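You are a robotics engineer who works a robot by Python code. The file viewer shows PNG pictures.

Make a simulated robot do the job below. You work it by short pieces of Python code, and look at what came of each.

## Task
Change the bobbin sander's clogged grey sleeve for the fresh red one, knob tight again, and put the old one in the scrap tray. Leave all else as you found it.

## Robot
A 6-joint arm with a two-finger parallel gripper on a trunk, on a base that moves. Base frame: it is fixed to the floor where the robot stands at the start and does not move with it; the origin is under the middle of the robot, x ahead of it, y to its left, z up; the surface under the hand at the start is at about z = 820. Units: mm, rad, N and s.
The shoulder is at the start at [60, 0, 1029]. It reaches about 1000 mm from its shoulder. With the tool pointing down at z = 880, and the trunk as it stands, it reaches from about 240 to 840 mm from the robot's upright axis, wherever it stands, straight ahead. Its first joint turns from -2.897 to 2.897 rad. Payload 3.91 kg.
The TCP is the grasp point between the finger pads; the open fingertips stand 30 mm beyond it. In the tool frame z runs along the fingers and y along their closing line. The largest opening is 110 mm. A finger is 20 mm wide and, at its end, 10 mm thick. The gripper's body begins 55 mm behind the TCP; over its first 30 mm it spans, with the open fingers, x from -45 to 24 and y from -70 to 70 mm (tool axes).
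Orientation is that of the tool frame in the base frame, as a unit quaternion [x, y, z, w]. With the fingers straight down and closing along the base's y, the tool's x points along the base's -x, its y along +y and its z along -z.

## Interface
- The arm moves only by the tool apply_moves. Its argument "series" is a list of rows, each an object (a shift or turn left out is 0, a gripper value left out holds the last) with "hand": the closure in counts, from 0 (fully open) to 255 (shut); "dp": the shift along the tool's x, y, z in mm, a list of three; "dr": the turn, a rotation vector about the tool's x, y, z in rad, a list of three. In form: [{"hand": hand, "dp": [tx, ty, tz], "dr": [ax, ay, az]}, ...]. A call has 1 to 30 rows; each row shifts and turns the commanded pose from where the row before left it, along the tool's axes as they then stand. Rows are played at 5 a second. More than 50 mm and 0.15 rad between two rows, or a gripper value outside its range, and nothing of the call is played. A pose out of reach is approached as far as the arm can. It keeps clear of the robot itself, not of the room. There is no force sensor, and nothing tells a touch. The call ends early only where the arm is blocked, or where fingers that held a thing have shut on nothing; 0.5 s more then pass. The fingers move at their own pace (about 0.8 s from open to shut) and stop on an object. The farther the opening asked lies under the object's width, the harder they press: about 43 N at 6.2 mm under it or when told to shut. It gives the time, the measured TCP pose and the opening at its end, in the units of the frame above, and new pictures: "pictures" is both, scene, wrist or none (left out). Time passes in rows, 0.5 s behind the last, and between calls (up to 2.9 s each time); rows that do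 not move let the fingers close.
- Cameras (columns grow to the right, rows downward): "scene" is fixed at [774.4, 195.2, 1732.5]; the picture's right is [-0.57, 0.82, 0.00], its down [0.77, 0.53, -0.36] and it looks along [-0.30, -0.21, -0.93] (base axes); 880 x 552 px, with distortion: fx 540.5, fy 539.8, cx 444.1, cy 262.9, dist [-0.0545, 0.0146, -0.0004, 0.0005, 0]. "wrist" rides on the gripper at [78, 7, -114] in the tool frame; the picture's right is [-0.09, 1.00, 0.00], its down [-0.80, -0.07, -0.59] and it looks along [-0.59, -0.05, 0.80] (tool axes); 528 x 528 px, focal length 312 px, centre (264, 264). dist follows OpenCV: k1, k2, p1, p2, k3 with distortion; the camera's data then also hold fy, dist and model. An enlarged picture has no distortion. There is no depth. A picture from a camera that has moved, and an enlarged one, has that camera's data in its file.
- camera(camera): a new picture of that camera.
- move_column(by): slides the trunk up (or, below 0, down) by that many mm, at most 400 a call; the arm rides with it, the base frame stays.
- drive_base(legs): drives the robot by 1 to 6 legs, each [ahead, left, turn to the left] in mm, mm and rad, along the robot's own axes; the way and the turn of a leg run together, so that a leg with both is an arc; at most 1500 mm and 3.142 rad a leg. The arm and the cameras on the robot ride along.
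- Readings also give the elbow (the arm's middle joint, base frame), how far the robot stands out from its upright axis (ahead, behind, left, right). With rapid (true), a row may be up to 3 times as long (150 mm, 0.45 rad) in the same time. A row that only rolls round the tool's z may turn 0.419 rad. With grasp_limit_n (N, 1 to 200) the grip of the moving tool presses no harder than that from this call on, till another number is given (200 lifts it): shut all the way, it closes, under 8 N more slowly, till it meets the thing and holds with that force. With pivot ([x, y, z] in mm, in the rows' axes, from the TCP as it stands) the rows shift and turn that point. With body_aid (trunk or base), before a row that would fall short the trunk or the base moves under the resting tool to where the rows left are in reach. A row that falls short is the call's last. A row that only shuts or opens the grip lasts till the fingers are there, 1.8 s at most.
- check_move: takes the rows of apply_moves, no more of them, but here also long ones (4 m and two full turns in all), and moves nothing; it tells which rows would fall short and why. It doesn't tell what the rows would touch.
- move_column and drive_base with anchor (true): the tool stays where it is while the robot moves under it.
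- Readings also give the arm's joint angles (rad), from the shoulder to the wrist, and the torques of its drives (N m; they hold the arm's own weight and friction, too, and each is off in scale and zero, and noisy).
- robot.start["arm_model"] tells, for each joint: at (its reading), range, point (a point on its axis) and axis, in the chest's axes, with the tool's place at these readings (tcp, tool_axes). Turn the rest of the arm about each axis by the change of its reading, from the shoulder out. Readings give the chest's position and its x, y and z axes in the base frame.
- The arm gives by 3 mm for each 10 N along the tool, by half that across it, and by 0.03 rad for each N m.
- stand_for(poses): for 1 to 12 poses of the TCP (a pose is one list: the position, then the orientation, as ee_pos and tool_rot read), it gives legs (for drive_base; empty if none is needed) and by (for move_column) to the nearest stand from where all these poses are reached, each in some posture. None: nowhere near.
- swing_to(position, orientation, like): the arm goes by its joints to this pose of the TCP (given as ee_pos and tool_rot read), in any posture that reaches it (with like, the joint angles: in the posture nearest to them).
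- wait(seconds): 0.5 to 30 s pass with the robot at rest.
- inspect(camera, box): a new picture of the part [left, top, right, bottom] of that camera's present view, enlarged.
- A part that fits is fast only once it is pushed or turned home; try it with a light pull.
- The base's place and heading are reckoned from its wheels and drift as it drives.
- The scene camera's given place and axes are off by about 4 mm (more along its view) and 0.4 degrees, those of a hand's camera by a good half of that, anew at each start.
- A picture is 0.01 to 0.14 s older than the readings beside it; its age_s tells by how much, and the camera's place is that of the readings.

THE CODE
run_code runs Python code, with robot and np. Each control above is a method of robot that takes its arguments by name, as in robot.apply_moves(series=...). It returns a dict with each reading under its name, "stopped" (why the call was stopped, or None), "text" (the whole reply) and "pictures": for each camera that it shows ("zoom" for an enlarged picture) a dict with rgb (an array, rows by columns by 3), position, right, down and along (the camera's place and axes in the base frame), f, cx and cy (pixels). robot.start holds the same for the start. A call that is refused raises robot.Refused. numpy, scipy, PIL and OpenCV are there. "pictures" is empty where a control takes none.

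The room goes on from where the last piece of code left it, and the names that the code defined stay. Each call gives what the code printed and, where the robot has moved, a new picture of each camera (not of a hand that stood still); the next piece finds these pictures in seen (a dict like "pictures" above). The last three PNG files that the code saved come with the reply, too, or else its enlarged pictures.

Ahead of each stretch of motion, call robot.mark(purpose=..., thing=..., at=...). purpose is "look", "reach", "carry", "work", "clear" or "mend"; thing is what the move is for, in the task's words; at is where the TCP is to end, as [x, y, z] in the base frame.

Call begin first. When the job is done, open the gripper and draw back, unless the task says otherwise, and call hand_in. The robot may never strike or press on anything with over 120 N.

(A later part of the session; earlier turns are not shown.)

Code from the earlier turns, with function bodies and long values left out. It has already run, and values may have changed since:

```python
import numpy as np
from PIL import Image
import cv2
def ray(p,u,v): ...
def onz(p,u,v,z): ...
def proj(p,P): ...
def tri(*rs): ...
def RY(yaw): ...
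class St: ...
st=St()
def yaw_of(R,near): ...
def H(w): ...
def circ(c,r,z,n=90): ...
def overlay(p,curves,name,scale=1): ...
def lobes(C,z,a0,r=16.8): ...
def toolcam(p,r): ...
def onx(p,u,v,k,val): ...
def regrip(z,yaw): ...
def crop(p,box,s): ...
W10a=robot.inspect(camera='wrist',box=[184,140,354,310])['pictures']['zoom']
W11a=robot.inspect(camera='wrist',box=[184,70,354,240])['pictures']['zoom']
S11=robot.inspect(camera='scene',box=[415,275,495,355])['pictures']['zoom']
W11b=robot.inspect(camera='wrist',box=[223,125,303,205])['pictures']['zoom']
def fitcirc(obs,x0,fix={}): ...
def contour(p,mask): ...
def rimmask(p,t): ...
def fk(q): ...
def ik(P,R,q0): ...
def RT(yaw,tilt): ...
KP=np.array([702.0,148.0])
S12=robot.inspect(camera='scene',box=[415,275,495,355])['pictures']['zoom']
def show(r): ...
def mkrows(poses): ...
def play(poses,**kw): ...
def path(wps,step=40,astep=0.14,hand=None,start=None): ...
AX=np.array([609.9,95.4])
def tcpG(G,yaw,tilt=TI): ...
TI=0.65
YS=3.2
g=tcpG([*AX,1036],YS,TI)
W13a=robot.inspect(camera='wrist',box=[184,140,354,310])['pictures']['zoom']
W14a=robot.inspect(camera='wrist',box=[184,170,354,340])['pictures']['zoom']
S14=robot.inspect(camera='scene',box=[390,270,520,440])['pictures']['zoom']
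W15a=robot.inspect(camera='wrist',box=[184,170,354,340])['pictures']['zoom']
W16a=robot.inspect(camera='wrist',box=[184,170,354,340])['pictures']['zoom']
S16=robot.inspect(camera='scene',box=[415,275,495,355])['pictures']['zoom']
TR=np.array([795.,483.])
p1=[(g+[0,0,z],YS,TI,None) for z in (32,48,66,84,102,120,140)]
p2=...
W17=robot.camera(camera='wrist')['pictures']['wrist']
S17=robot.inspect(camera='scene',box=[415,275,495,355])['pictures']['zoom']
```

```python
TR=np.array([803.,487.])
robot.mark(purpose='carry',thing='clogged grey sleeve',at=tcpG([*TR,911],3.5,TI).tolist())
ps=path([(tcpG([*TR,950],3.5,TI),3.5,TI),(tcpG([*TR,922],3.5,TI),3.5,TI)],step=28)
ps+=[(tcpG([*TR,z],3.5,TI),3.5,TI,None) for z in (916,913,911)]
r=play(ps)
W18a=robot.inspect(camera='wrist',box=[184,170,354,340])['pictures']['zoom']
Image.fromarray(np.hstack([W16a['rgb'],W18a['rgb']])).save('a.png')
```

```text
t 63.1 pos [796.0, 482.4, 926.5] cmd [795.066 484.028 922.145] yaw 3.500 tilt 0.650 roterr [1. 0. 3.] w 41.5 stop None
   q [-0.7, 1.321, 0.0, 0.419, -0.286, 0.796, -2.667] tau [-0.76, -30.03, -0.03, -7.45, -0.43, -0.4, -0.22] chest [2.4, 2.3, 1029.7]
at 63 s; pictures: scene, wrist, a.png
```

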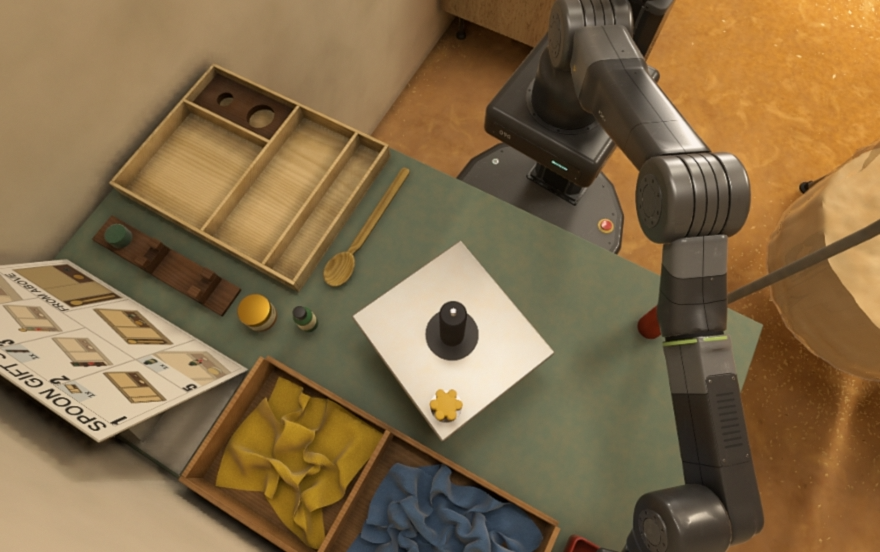

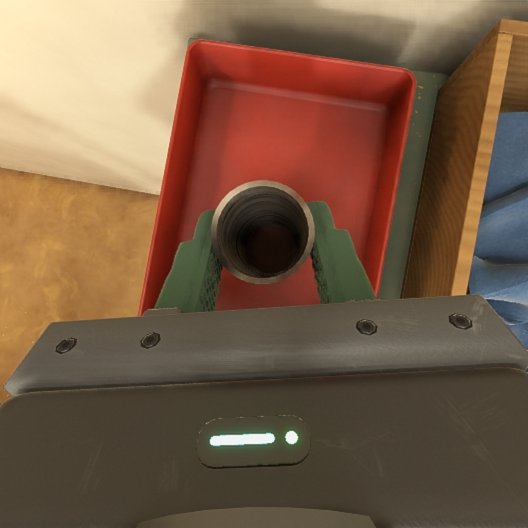

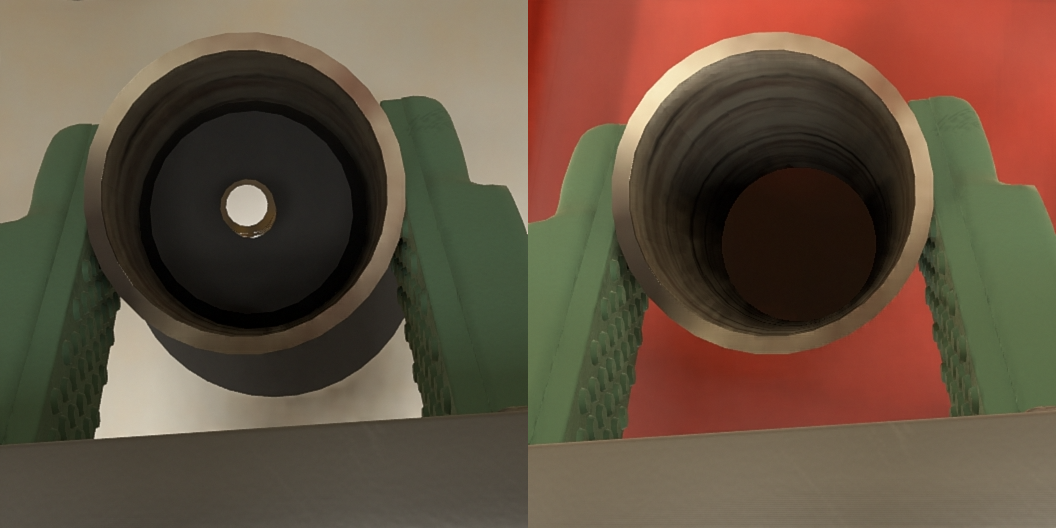

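```python
P=tcpG([*TR,913],3.5,TI)
robot.mark(purpose='clear',thing='clogged grey sleeve',at=(P+[-35,-13,62]).tolist())
p1=[(P,3.5,TI,H(68))]*3
p1+=[(P+np.array([-35,-13,62])*f,3.5,TI,None) for f in (0.2,0.55,1)]
r=play(p1)
W19=robot.camera(camera='wrist')['pictures']['wrist'];overlay(W19,[],'c.png',1.5)
RS=np.array([376.8,356.0])
robot.mark(purpose='reach',thing='fresh red sleeve',at=[*RS,932])
p2=path([([700,452,1020],3.46,0.56),([420,367,1020],3.23,0.05),([*RS,985],3.2,0)],step=42)
r=play(p2)
W20=robot.camera(camera='wrist')['pictures']['wrist']
W20a=robot.inspect(camera='wrist',box=[184,90,354,260])['pictures']['zoom']
overlay(W20a,[circ([376.2,355.4],21.4,931.7),circ([376.2,355.4],21.4,820)],'a.png',1.8)
```

```text
t 64.8 pos [760.0, 470.0, 986.8] cmd [760.066 471.028 986.145] yaw 3.500 tilt 0.650 roterr [1. 0. 3.] w 68.5 stop None
   q [-0.716, 1.141, 0.0, 0.632, -0.307, 0.771, -2.632] tau [-0.36, -33.42, 0.13, -9.7, -1.04, -0.72, -0.23] chest [2.6, 2.5, 1029.6]
t 68.3 pos [378.7, 354.4, 984.2] cmd [376.8 356.  985. ] yaw 3.200 tilt 0.000 roterr [-2. -2. -2.] w 68.5 stop None
   q [-0.976, 0.565, 0.0, 1.55, -0.002, 1.025, -2.224] tau [-0.3, -19.52, -0.08, -6.93, -0.78, -0.18, -0.24] chest [0.6, 0.7, 1029.1]
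at 68 s; pictures: scene, wrist, c.png, a.png
```

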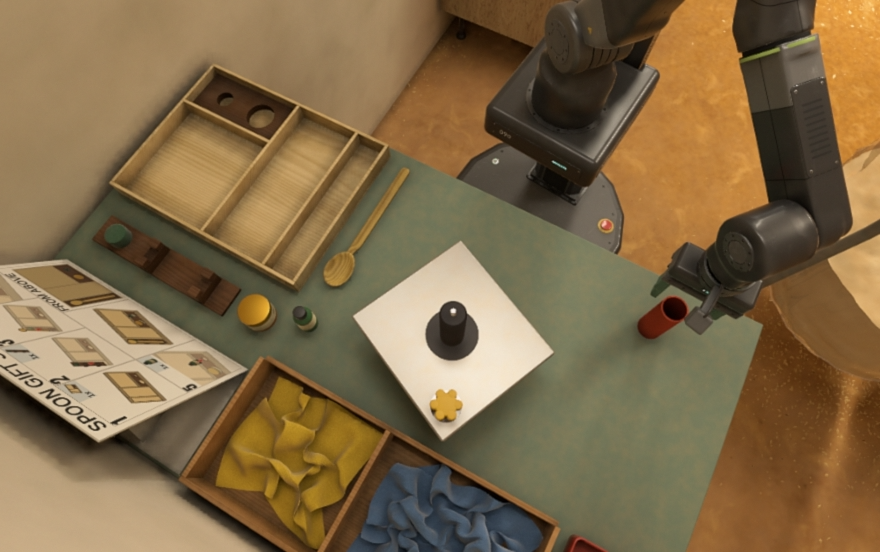

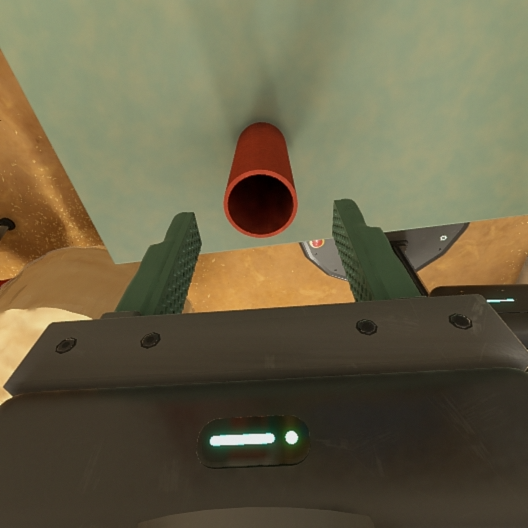

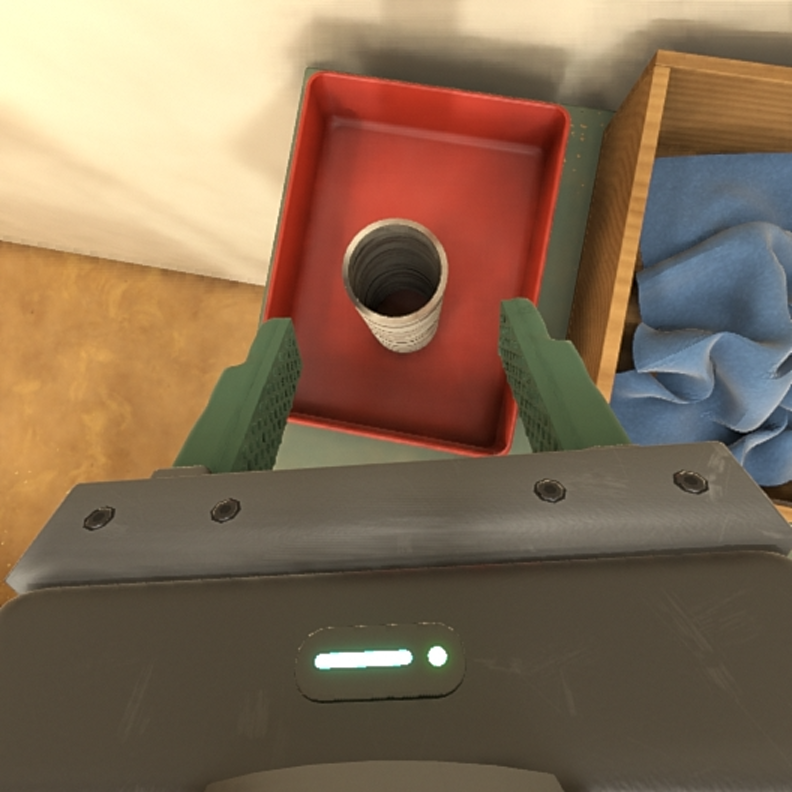

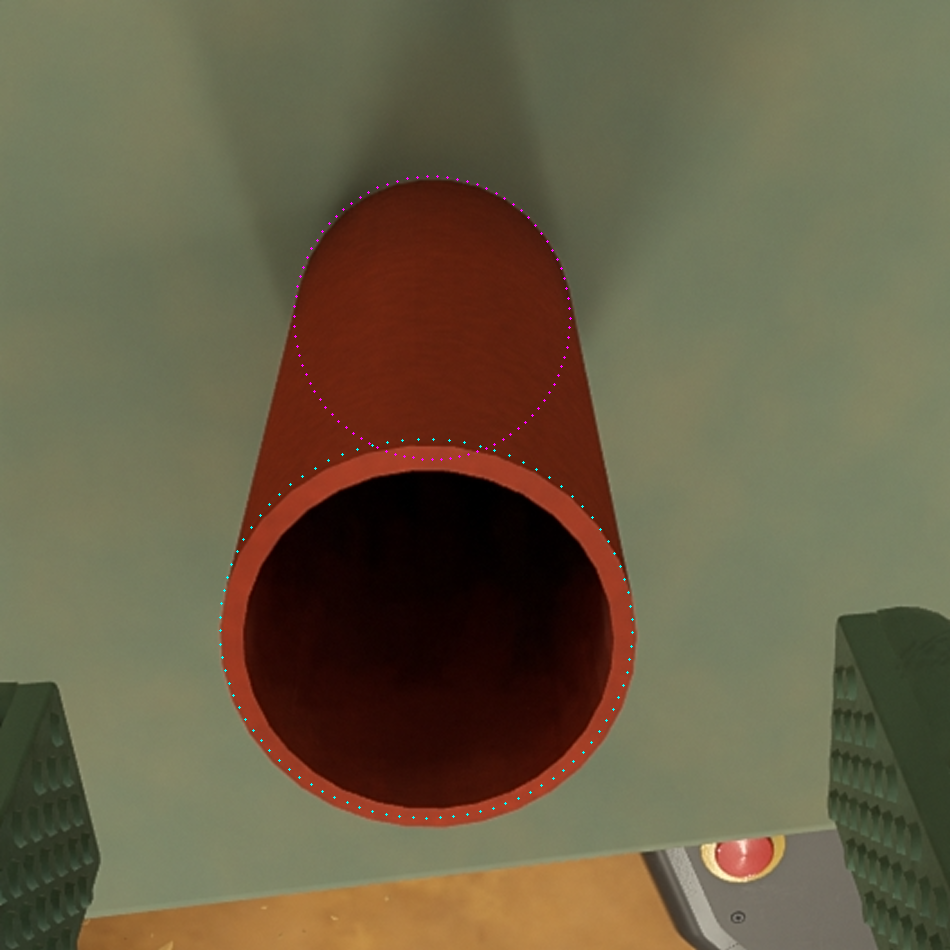

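```python
al=np.array([-0.592,-0.052,0.8043]);al/=np.linalg.norm(al)
ri=np.array([-0.0875,0.9962,0.0]);ri-=al*(ri@al);ri/=np.linalg.norm(ri)
def NT(p):
    q=dict(p);q.update(position=np.array([77.7,6.7,-113.8]),right=ri,along=al,down=np.cross(al,ri));return q
cw=contour(W20a,rimmask(W20a,135));print([len(c) for c in cw[:3]])
print('red top in tool',fitcirc([(NT(W20a),1,cw[0][::5]+.5)],[0,0,53,21.4],{'r':21.4}),fitcirc([(NT(W20a),1,cw[1][::5]+.5)],[0,0,53,19.1],{'r':19.1}))
print('old top in tool at W11',fitcirc([(NT(W11b),1.8,[(470,271),(340,296),(240,357),(175,450),(143,560),(600,292),(700,355),(775,450),(806,570)])],[0,0,92,19],{'r':19.0}))
print('disc at W11',fitcirc([(NT(W11a),1.8,[(440,95),(330,122),(245,205),(210,330),(235,445),(560,128),(640,210),(672,330),(645,455)])],[0,0,204,40],{'z':203}))
print('red base',fitcirc([(NT(W20a),1.8,[(432,180),(370,194),(320,238),(500,197),(548,240)])],[0,0,165,21.5],{'z':164,'r':21.5}))
```

```text
[624, 565, 103]
red top in tool (array([-2.6  , -2.332, 52.042, 21.4  ]), 0.07) (array([-1.804, -2.248, 50.218, 19.1  ]), 0.06)
old top in tool at W11 (array([ 0.05 , -0.861, 91.766, 19.   ]), 0.08)
disc at W11 (array([  0.149,  -1.121, 203.   ,  39.784]), 0.16)
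red base (array([ -2.414,  -2.487, 164.   ,  21.5  ]), 0.1)
at 68 s; pictures: none, as the robot has not moved
```

```python
P=st.p+st.R.apply([-1.9,-1.6,52]);print(P)
robot.mark(purpose='reach',thing='fresh red sleeve',at=P.tolist())
r=play(path([(P,3.2,0)],step=20,hand=H(54)))
W21a=robot.inspect(camera='wrist',box=[174,130,364,320])['pictures']['zoom']
cw=contour(W21a,rimmask(W21a,135));print([len(c) for c in cw[:3]])
print('red top in tool',fitcirc([(NT(W21a),1,cw[0][::5]+.5)],[0,0,0,21.4],{'r':21.4}),fitcirc([(NT(W21a),1,cw[1][::5]+.5)],[0,0,0,19.1],{'r':19.2}))
overlay(W21a,[],'a.png',1.8)
```

```text
[374.81  357.486 933.   ]
t 69.5 pos [375.2, 355.7, 930.9] cmd [374.81  357.486 933.   ] yaw 3.200 tilt 0.000 roterr [-6. -0. -0.] w 53.3 stop None
   q [-0.984, 0.648, 0.0, 1.599, -0.002, 0.899, -2.215] tau [-0.21, -20.67, -0.02, -6.67, -0.7, -0.16, -0.19] chest [0.6, 0.9, 1029.1]
[1084, 18, 7]
red top in tool (array([-2.257, -0.95 ,  5.643, 21.4  ]), 1.05) (array([  83.656,   24.953, -113.8  ,   19.2  ]), 0.0)
at 69 s; pictures: scene, wrist, a.png
```

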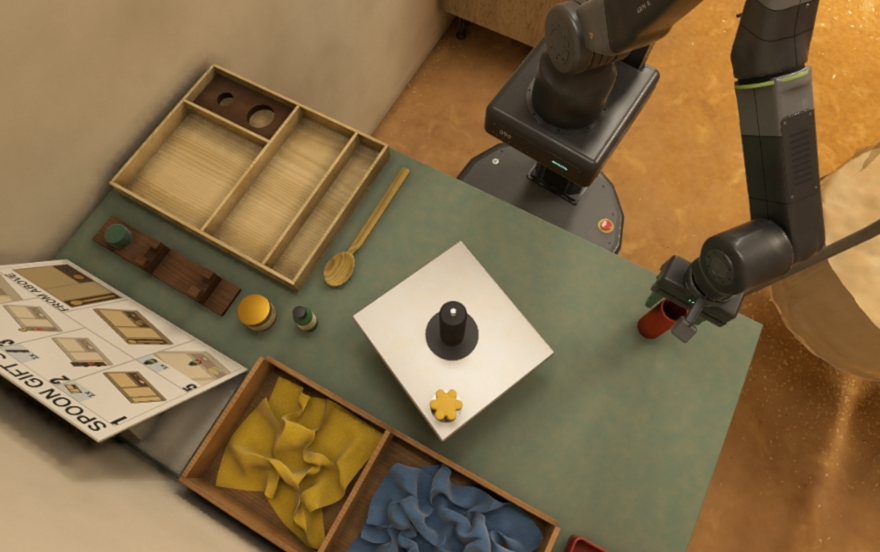

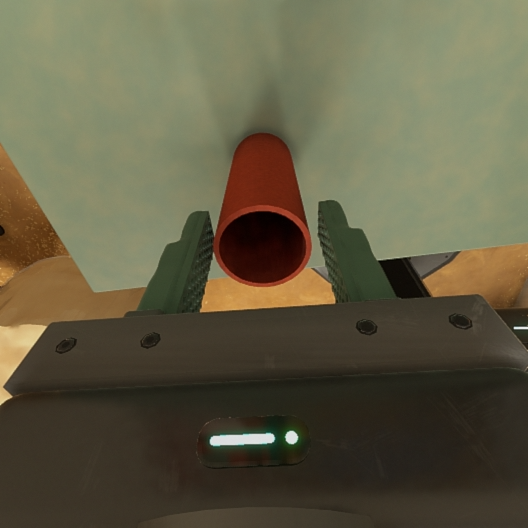

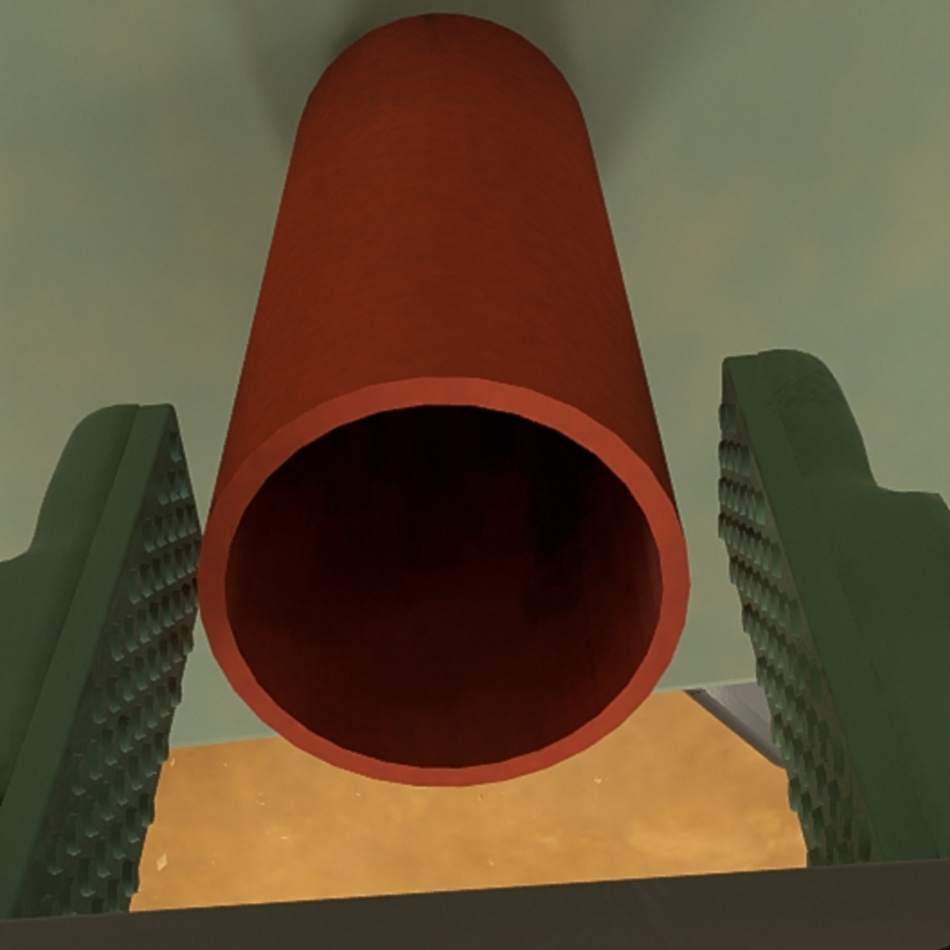

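```python
P=st.p.copy()
r=play([(P,3.2,0,255)],grasp_limit_n=28)
robot.mark(purpose='carry',thing='fresh red sleeve',at=[*AX,1060])
ps=path([(P+[0,0,40],3.2,0),([410,318,1075],3.2,0),([500,217,1175],3.2,0),([570,140,1202],3.2,0),([603,103,1202],3.2,0),([*AX,1196],3.2,0)],step=40)
ps+=[(np.r_[AX,z],3.2,0,None) for z in (1188,1178)]
r=play(ps)
W22a=robot.inspect(camera='wrist',box=[174,110,364,300])['pictures']['zoom']
W22b=robot.inspect(camera='wrist',box=[214,90,314,190])['pictures']['zoom']
def gam(p,name,s=1.8,g=0.6):
    im=(255*(p['rgb']/255.)**g).astype(np.uint8);Image.fromarray(cv2.resize(im,None,fx=s,fy=s,interpolation=cv2.INTER_CUBIC)).save(name)
overlay(W22a,[],'a.png',1.8);gam(W22b,'b.png')
S22=robot.inspect(camera='scene',box=[415,275,495,355])['pictures']['zoom']
overlay(S22,[],'c.png')
```

```text
t 70.3 pos [375.0, 355.4, 931.4] cmd [374.81  357.486 933.   ] yaw 3.200 tilt 0.000 roterr [-4. -2.  2.] w 42.1 stop None
   q [-0.986, 0.646, 0.0, 1.602, -0.005, 0.894, -2.211] tau [-0.06, -19.35, -0.12, -5.96, -0.63, 0.05, -0.26] chest [0.5, 0.7, 1029.2]
t 74.1 pos [611.8, 94.7, 1176.3] cmd [ 609.9   95.4 1178. ] yaw 3.200 tilt 0.000 roterr [-4. -2.  2.] w 42.1 stop None
   q [-0.288, 0.576, 0.0, 0.953, -0.003, 1.611, -2.911] tau [-0.56, -22.5, -0.06, -9.7, -0.91, -0.09, -0.18] chest [1.6, 1.1, 1029.2]
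at 74 s; pictures: scene, wrist, a.png, b.png, c.png
```

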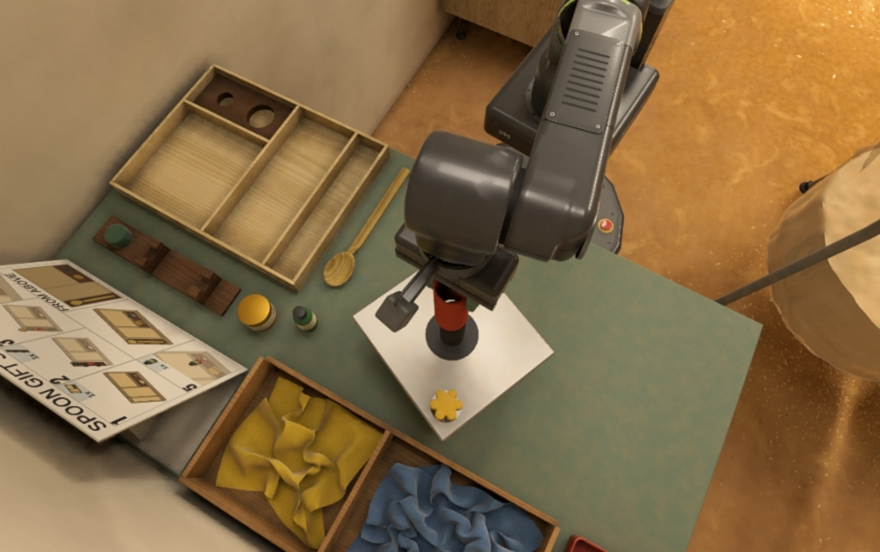

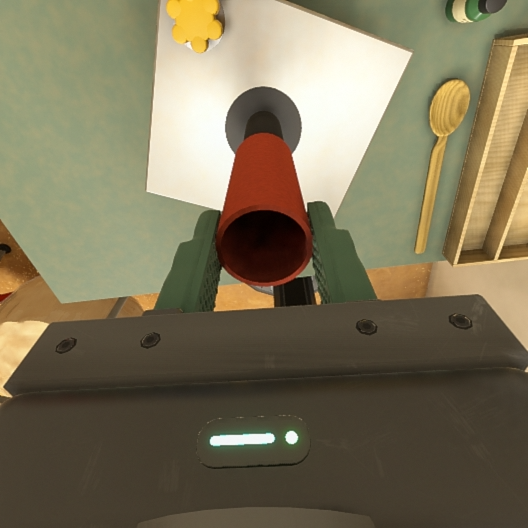

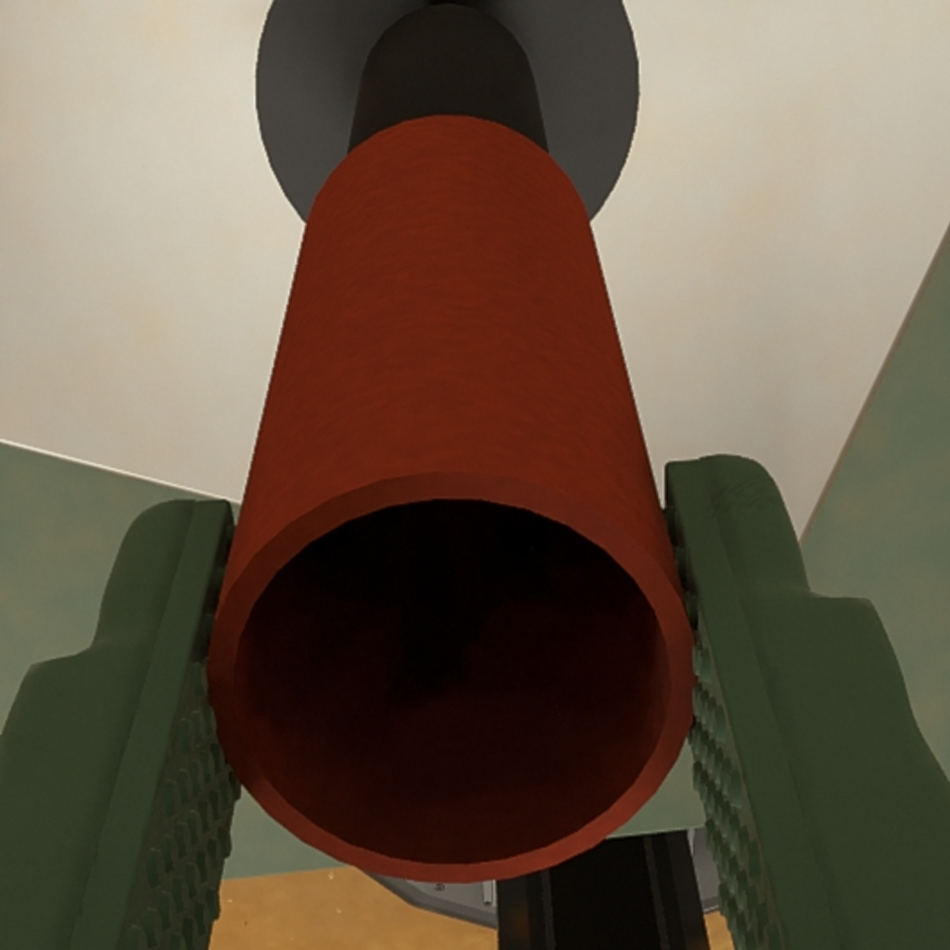

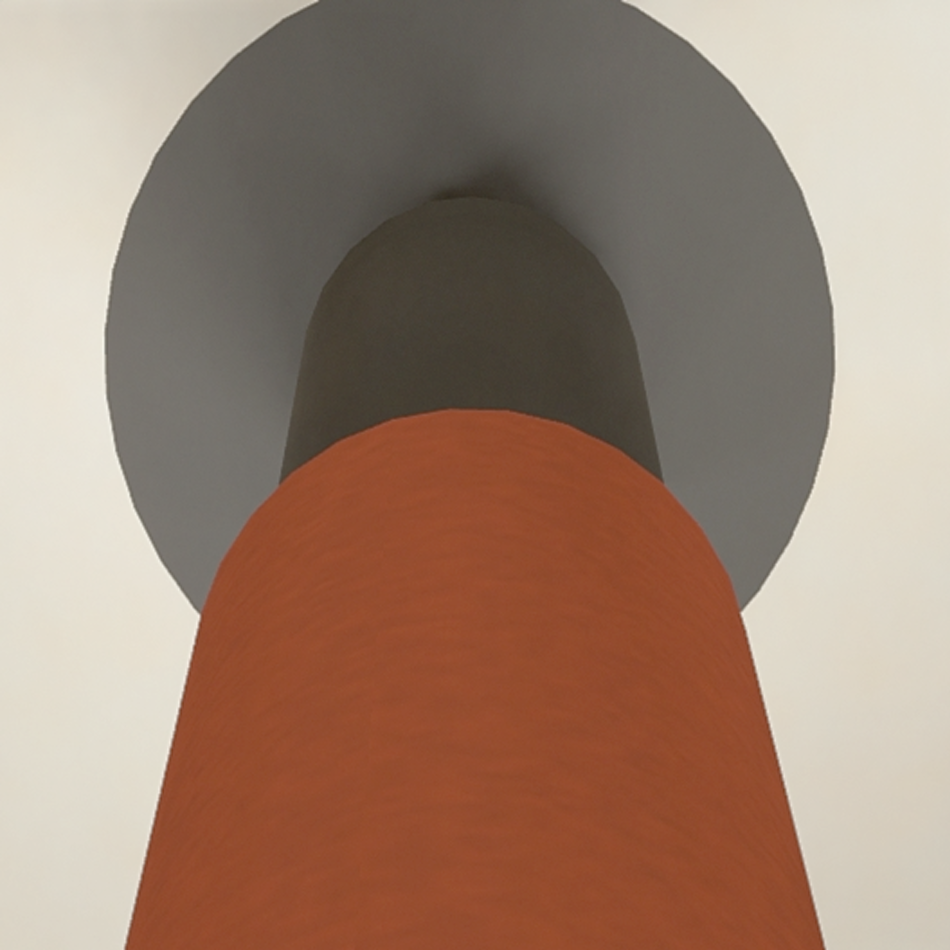

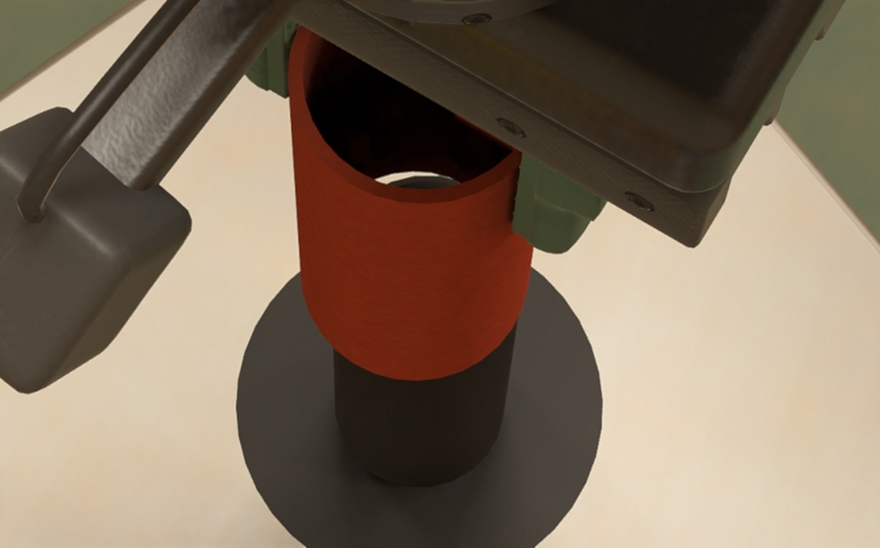

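```python
def redmask(p):
    a=cv2.GaussianBlur(p['rgb'],(3,3),0).astype(float);return (a[...,0]>2.0*a[...,1])&(a[...,0]>55)
def arc_rows(m,cols,last):
    out=[]
    for c in cols:
        i=np.where(m[:,c])[0]
        if len(i): out.append((c+.5,(i[-1]+1) if last else i[0]))
    return out
sa=arc_rows(redmask(S22),range(312,522,6),True)
wa=arc_rows(redmask(W22b),range(125,400,6),False)
ref=fitcirc([(S12,1,[(428,153),(316,258),(540,260),(428,369),(350,183),(507,184),(350,338),(507,338)])],[609,95,1058,21.4],{'z':1058})
print('old top ref in scene',ref)
for z in (1060,1063,1066): print('red bottom scene',fitcirc([(S22,1,sa)],[609,95,z,21.4],{'z':z}))
T=NT(W22b)
for z in (109,111,113): print('red bottom tool',fitcirc([(T,1,wa)],[0,0,z,21.4],{'z':z}))
print('red top tool',fitcirc([(NT(W22a),1.8,[(450,472),(209,680),(694,675),(450,881),(300,523),(600,522),(290,828),(610,828)])],[0,0,0,21.4],{'r':21.4}))
gm=cv2.GaussianBlur(W22b['rgb'],(3,3),0).mean(2)<120
dp_=[(np.where(gm[v])[0][0],v+.5) for v in range(3,330,6)]+[(np.where(gm[v])[0][-1]+1,v+.5) for v in range(3,330,6)]
print('disc tool',fitcirc([(T,1,dp_)],[0,0,231,39.8],{'r':39.8}),fitcirc([(T,1,dp_)],[0,0,231,39.8],{'z':230}))
print(r['text'])
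```

```text
old top ref in scene (array([ 608.365,   94.673, 1058.   ,   21.216]), 0.04)
red bottom scene (array([ 611.944,   94.068, 1060.   ,   21.475]), 0.07)
red bottom scene (array([ 612.669,   94.519, 1063.   ,   21.379]), 0.07)
red bottom scene (array([ 613.394,   94.97 , 1066.   ,   21.283]), 0.07)
red bottom tool (array([  2.913,  -0.126, 109.   ,  20.818]), 0.06)
red bottom tool (array([  2.241,  -0.187, 111.   ,  21.005]), 0.06)
red bottom tool (array([  1.57 ,  -0.248, 113.   ,  21.192]), 0.06)
red top tool (array([ 0.726,  0.006,  1.858, 21.4  ]), 0.19)
disc tool (array([ -2.927,  -0.96 , 230.138,  39.8  ]), 0.07) (array([ -2.894,  -0.957, 230.   ,  39.784]), 0.07)
time_s: 74.1
ee_pos: [611.8, 94.7, 1176.3]
tool_rot: [1.0, 0.03, 0.001, 0.002]
gripper_width: 42.1
joint angles: [-0.288, 0.576, 0.0, 0.953, -0.003, 1.611, -2.911]
joint torques: [-0.56, -22.5, -0.06, -9.7, -0.91, -0.09, -0.18]
elbow: [243.8, 54.3, 1417.7]
joints allow a turn about the tool's z of: [5.934, 0.0]
trunk travel left (down, up): [-444.0, 96.0]
robot x, y, heading: [-2.6, 0.3, -0.001]
stands out: [714.0, 280.0, 280.0, 280.0]
chest position: [1.6, 1.1, 1029.2]
chest axes: [[1.0, 0.0, -0.0012], [0.0, 1.0, -0.0004], [0.0012, 0.0004, 1.0]]
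at 74 s; pictures: none, as the robot has not moved
```

```python
AS=AX+[-4.4,0.15]
robot.mark(purpose='carry',thing='fresh red sleeve',at=[*AS,1061])
r=play([(np.r_[AS,1176.5],3.2,0,None),(np.r_[AS,1175],3.2,0,None)])
def meas():
    S=robot.inspect(camera='scene',box=[415,275,495,355])['pictures']['zoom']
    Wb=robot.inspect(camera='wrist',box=[214,90,314,190])['pictures']['zoom']
    sa=arc_rows(redmask(S),range(330,516,6),True);zb=st.p[2]-114.5
    print('red bottom scene',fitcirc([(S,1,sa)],[609,95,zb,21.4],{'z':zb}))
    gm=cv2.GaussianBlur(Wb['rgb'],(3,3),0).mean(2)<120
    dp_=[(np.where(gm[v])[0][0],v+.5) for v in range(30,300,6)]+[(np.where(gm[v])[0][-1]+1,v+.5) for v in range(30,300,6)]
    print('disc tool',fitcirc([(NT(Wb),1,dp_)],[0,0,231,39.8],{'r':39.8}))
    overlay(S,[],'c.png');gam(Wb,'b.png')
    return S,Wb
S23,W23b=meas()
```

```text
t 75.5 pos [606.9, 94.1, 1174.0] cmd [ 605.5    95.55 1175.  ] yaw 3.200 tilt 0.000 roterr [-4. -2.  2.] w 42.1 stop None
   q [-0.291, 0.564, 0.0, 0.976, -0.003, 1.599, -2.909] tau [-0.71, -22.27, -0.11, -9.51, -0.9, -0.13, -0.2] chest [1.5, 1.1, 1029.2]
red bottom scene (array([ 607.606,   94.061, 1060.5  ,   21.535]), 0.06)
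disc tool (array([  1.968,  -0.861, 228.733,  39.8  ]), 0.06)
at 75 s; pictures: scene, wrist, c.png, b.png
```

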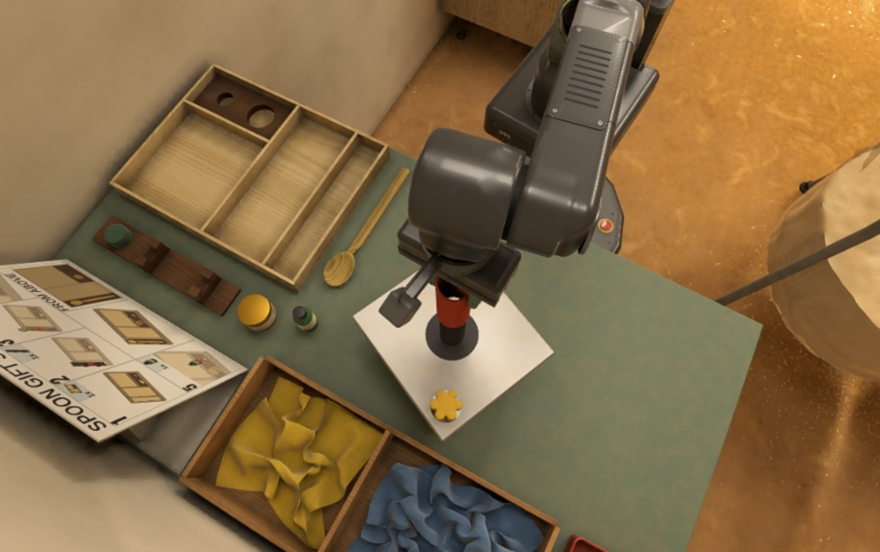

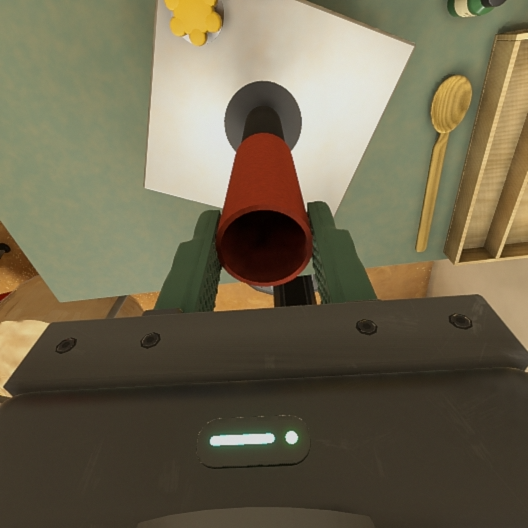

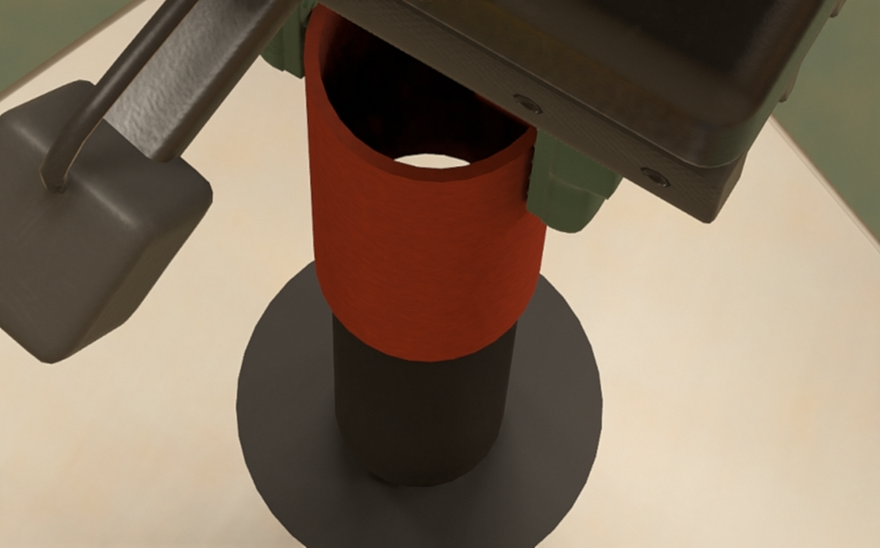

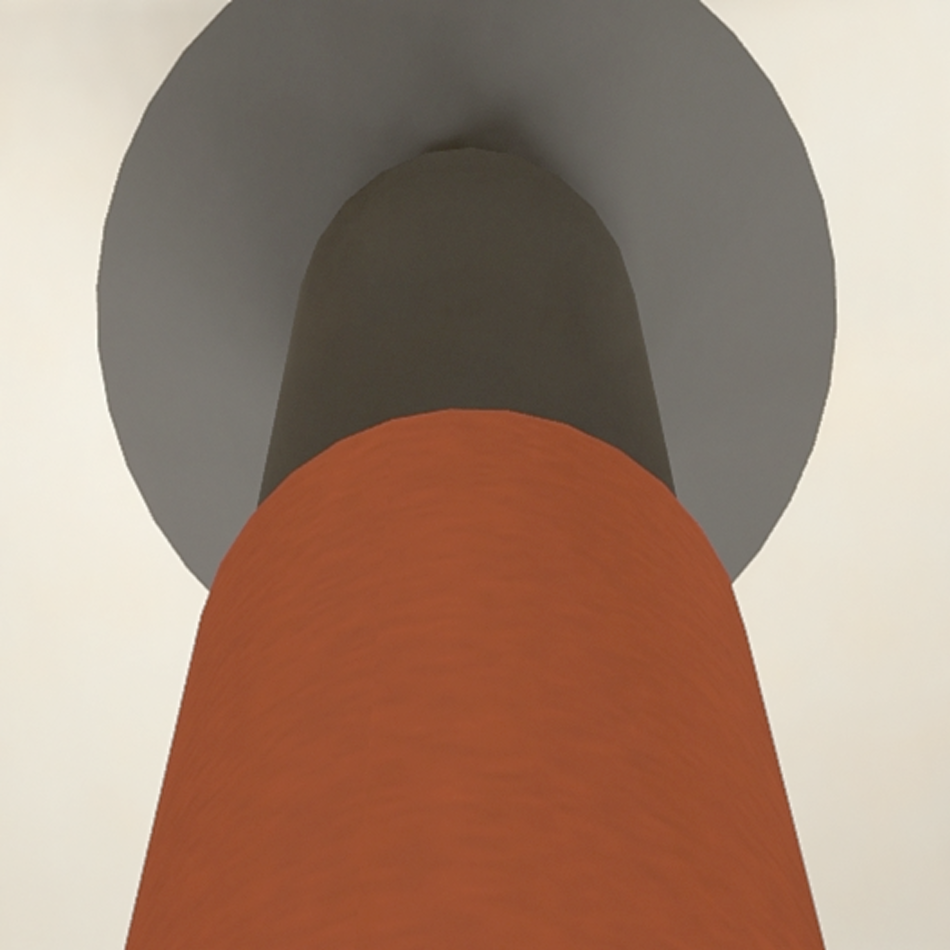

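```python
AS=AS+[0.4,0.45]
robot.mark(purpose='work',thing='fresh red sleeve',at=[AS[0]+0.8,AS[1],1061])
r=play([(np.r_[AS,z],3.2,0,None) for z in (1172.5,1170,1167,1163,1158)])
ok=r['ee_pos'][2]<1159.5 and r['joint torques'][3]<-7.5
print('entered',ok)
if ok:
    zs=[1149,1137,1123,1109,1095,1083,1074,1068,1065]
    r=play([(np.r_[AS+[0.8*(1158-z)/97,0],z],3.2,0,None) for z in zs])
S24=robot.inspect(camera='scene',box=[415,275,495,355])['pictures']['zoom'];overlay(S24,[],'c.png')
W24a=robot.inspect(camera='wrist',box=[164,100,364,300])['pictures']['zoom'];gam(W24a,'a.png',g=0.75)
```

```text
t 77.1 pos [605.2, 94.8, 1158.2] cmd [ 605.9   96.  1158. ] yaw 3.200 tilt 0.000 roterr [ 2. -4. -0.] w 42.1 stop None
   q [-0.29, 0.567, 0.0, 1.018, 0.0, 1.552, -2.909] tau [-0.76, -22.72, -0.09, -9.16, -0.8, 0.31, -0.22] chest [1.8, 1.2, 1029.2]
entered True
t 79.1 pos [607.4, 96.4, 1065.5] cmd [ 606.667   96.    1065.   ] yaw 3.200 tilt 0.000 roterr [-4. -2. -0.] w 42.1 stop None
   q [-0.293, 0.627, 0.0, 1.189, -0.003, 1.323, -2.906] tau [-1.57, -22.05, 0.04, -8.57, -0.38, 0.24, -0.18] chest [1.7, 1.0, 1029.2]
at 79 s; pictures: scene, wrist, c.png, a.png
```

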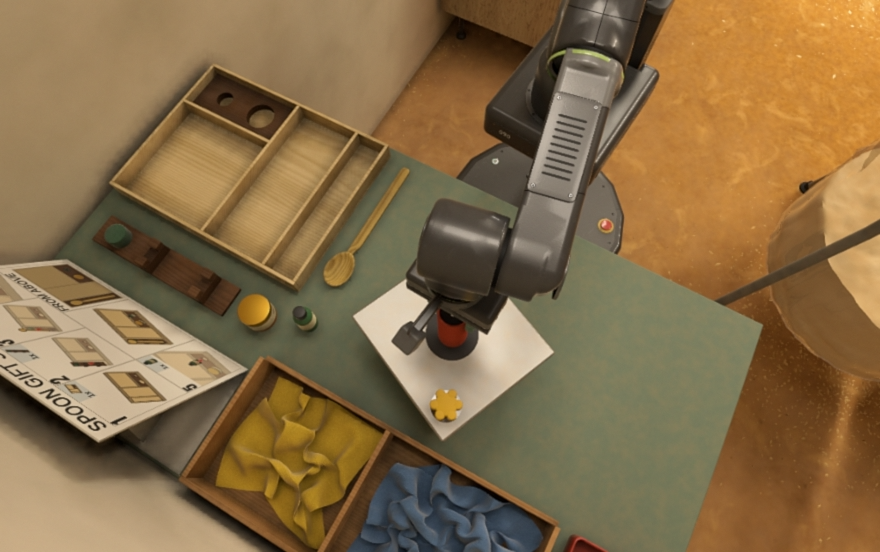

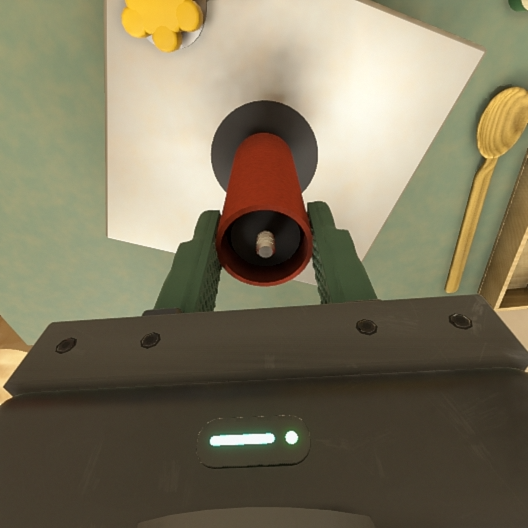

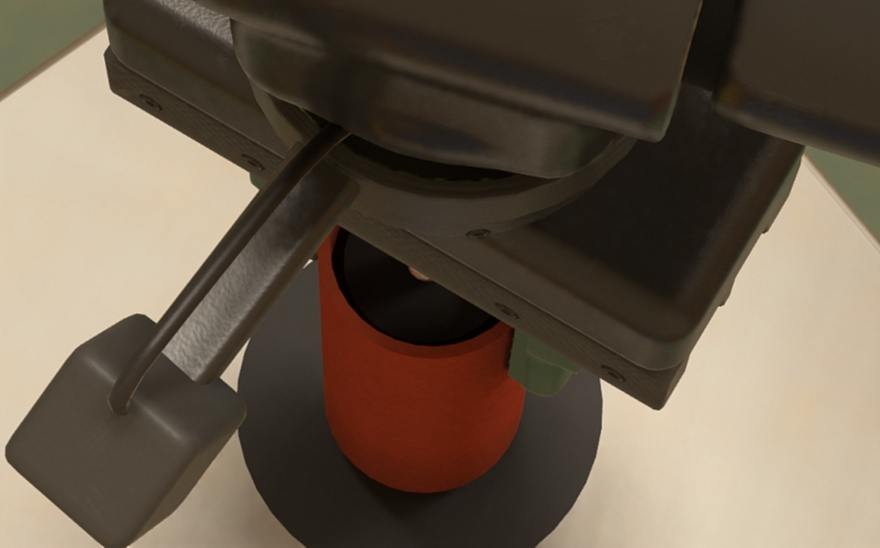

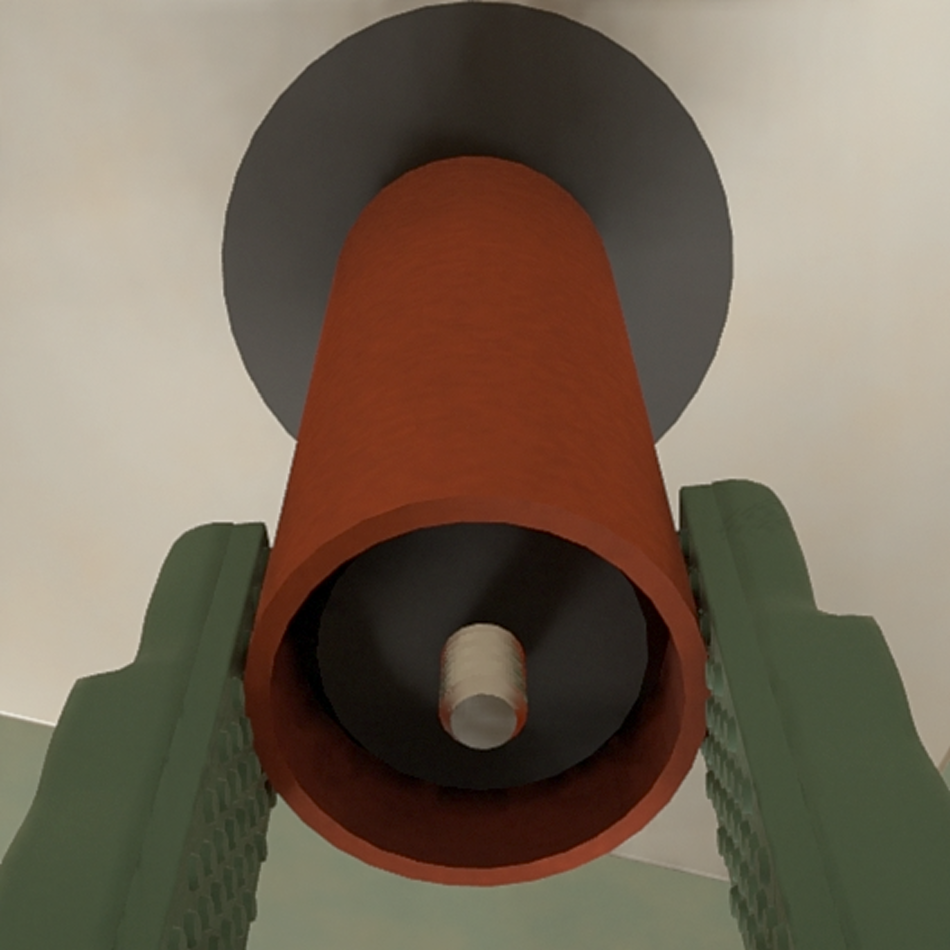

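```python
A2=np.array([606.8,95.7])
robot.mark(purpose='work',thing='fresh red sleeve',at=[*A2,1057])
r=play([(np.r_[A2,z],3.2,0,None) for z in (1061,1058,1056,1054.5)])
S25=robot.inspect(camera='scene',box=[415,275,495,355])['pictures']['zoom']
Image.fromarray(np.hstack([crop(S11,(290,230,570,530),2),crop(S25,(290,230,570,530),2)])).save('c.png')
W25a=robot.inspect(camera='wrist',box=[164,100,364,300])['pictures']['zoom'];gam(W25a,'a.png',g=0.75)
```

```text
t 80.1 pos [607.8, 94.4, 1057.9] cmd [ 606.8   95.7 1054.5] yaw 3.200 tilt 0.000 roterr [ 0. -2. -0.] w 42.1 stop None
   q [-0.29, 0.635, 0.0, 1.196, 0.0, 1.307, -2.911] tau [-0.12, -17.6, -0.12, -6.11, -0.58, -0.2, -0.17] chest [0.6, 0.4, 1028.4]
at 80 s; pictures: scene, wrist, c.png, a.png
```

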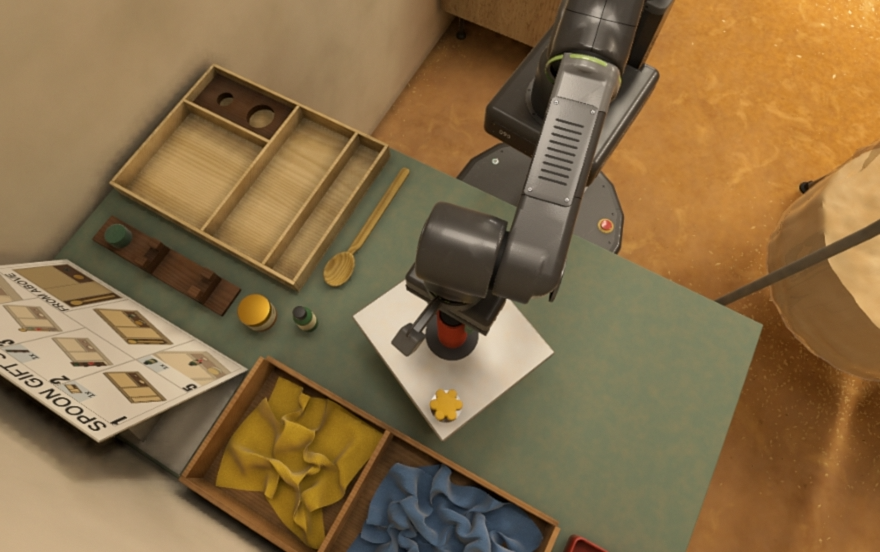

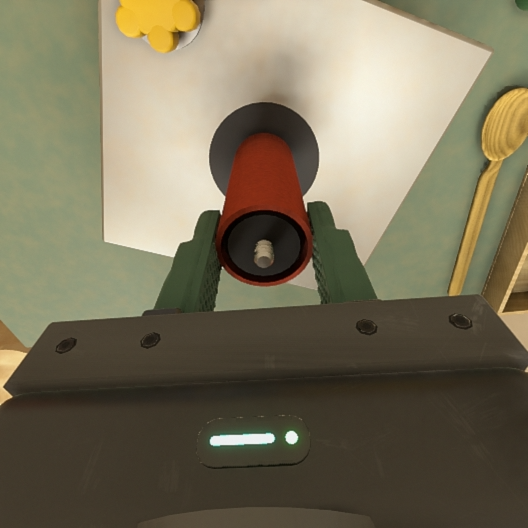

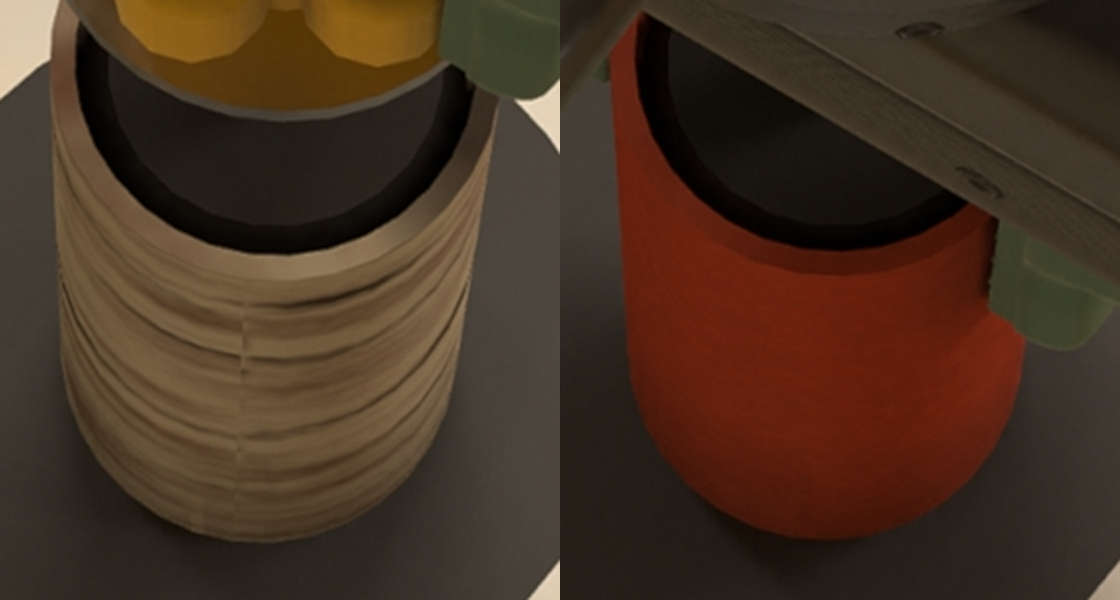

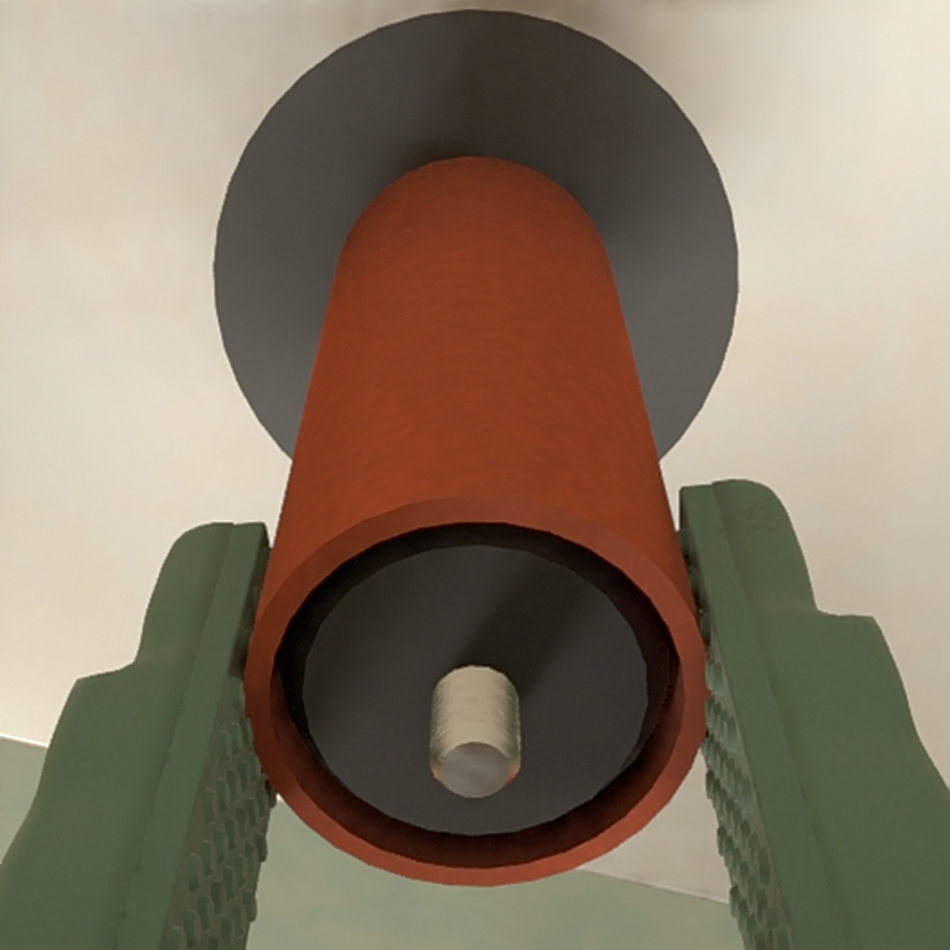

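```python
robot.mark(purpose='clear',thing='fresh red sleeve',at=[*A2,1057.5])
play([(np.r_[A2,1057.5],3.2,0,H(64))]*2,grasp_limit_n=200)
K2=KP+[-2.2,0.5]
robot.mark(purpose='reach',thing='knob',at=[*K2,984])
ps=path([([650,98,1062],3.2,0),([688,136,1055],3.2,0),([*K2,1025],3.2,0),([*K2,984],3.2,0)],step=28)
r=play(ps)
W26a=robot.inspect(camera='wrist',box=[184,140,354,310])['pictures']['zoom']
def ymask(p):
    a=cv2.GaussianBlur(p['rgb'],(3,3),0).astype(float);return (a[...,0]>2.6*a[...,2])&(a[...,1]>1.8*a[...,2])&(a[...,0]>50)
def edges(p,q,name):
    im=cv2.resize(p['rgb'],None,fx=1.8,fy=1.8,interpolation=cv2.INTER_CUBIC)
    e=cv2.Canny(cv2.GaussianBlur(cv2.resize(q['rgb'],None,fx=1.8,fy=1.8,interpolation=cv2.INTER_CUBIC),(5,5),0),20,45)
    im[e>0]=(0,255,255);Image.fromarray(im).save(name)
edges(W26a,W10a,'a.png')
S26=robot.inspect(camera='scene',box=[415,275,495,355])['pictures']['zoom'];overlay(S26,[],'c.png')
```

```text
t 80.9 pos [607.5, 94.6, 1057.4] cmd [ 606.8   95.7 1057.5] yaw 3.200 tilt 0.000 roterr [-0. -0. -2.] w 64.3 stop None
   q [-0.29, 0.635, 0.0, 1.197, 0.0, 1.307, -2.911] tau [-0.51, -23.24, 0.3, -8.32, -0.92, -0.2, -0.19] chest [1.8, -0.6, 1028.6]
t 83.0 pos [699.7, 148.7, 984.6] cmd [699.8 148.5 984. ] yaw 3.200 tilt 0.000 roterr [-0. -0. -0.] w 64.3 stop None
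   q [-0.328, 0.929, 0.0, 0.892, 0.0, 1.319, -2.873] tau [-0.25, -29.04, -0.01, -8.29, -0.87, -0.17, -0.19] chest [2.2, -0.4, 1028.7]
at 83 s; pictures: scene, wrist, a.png, c.png
```

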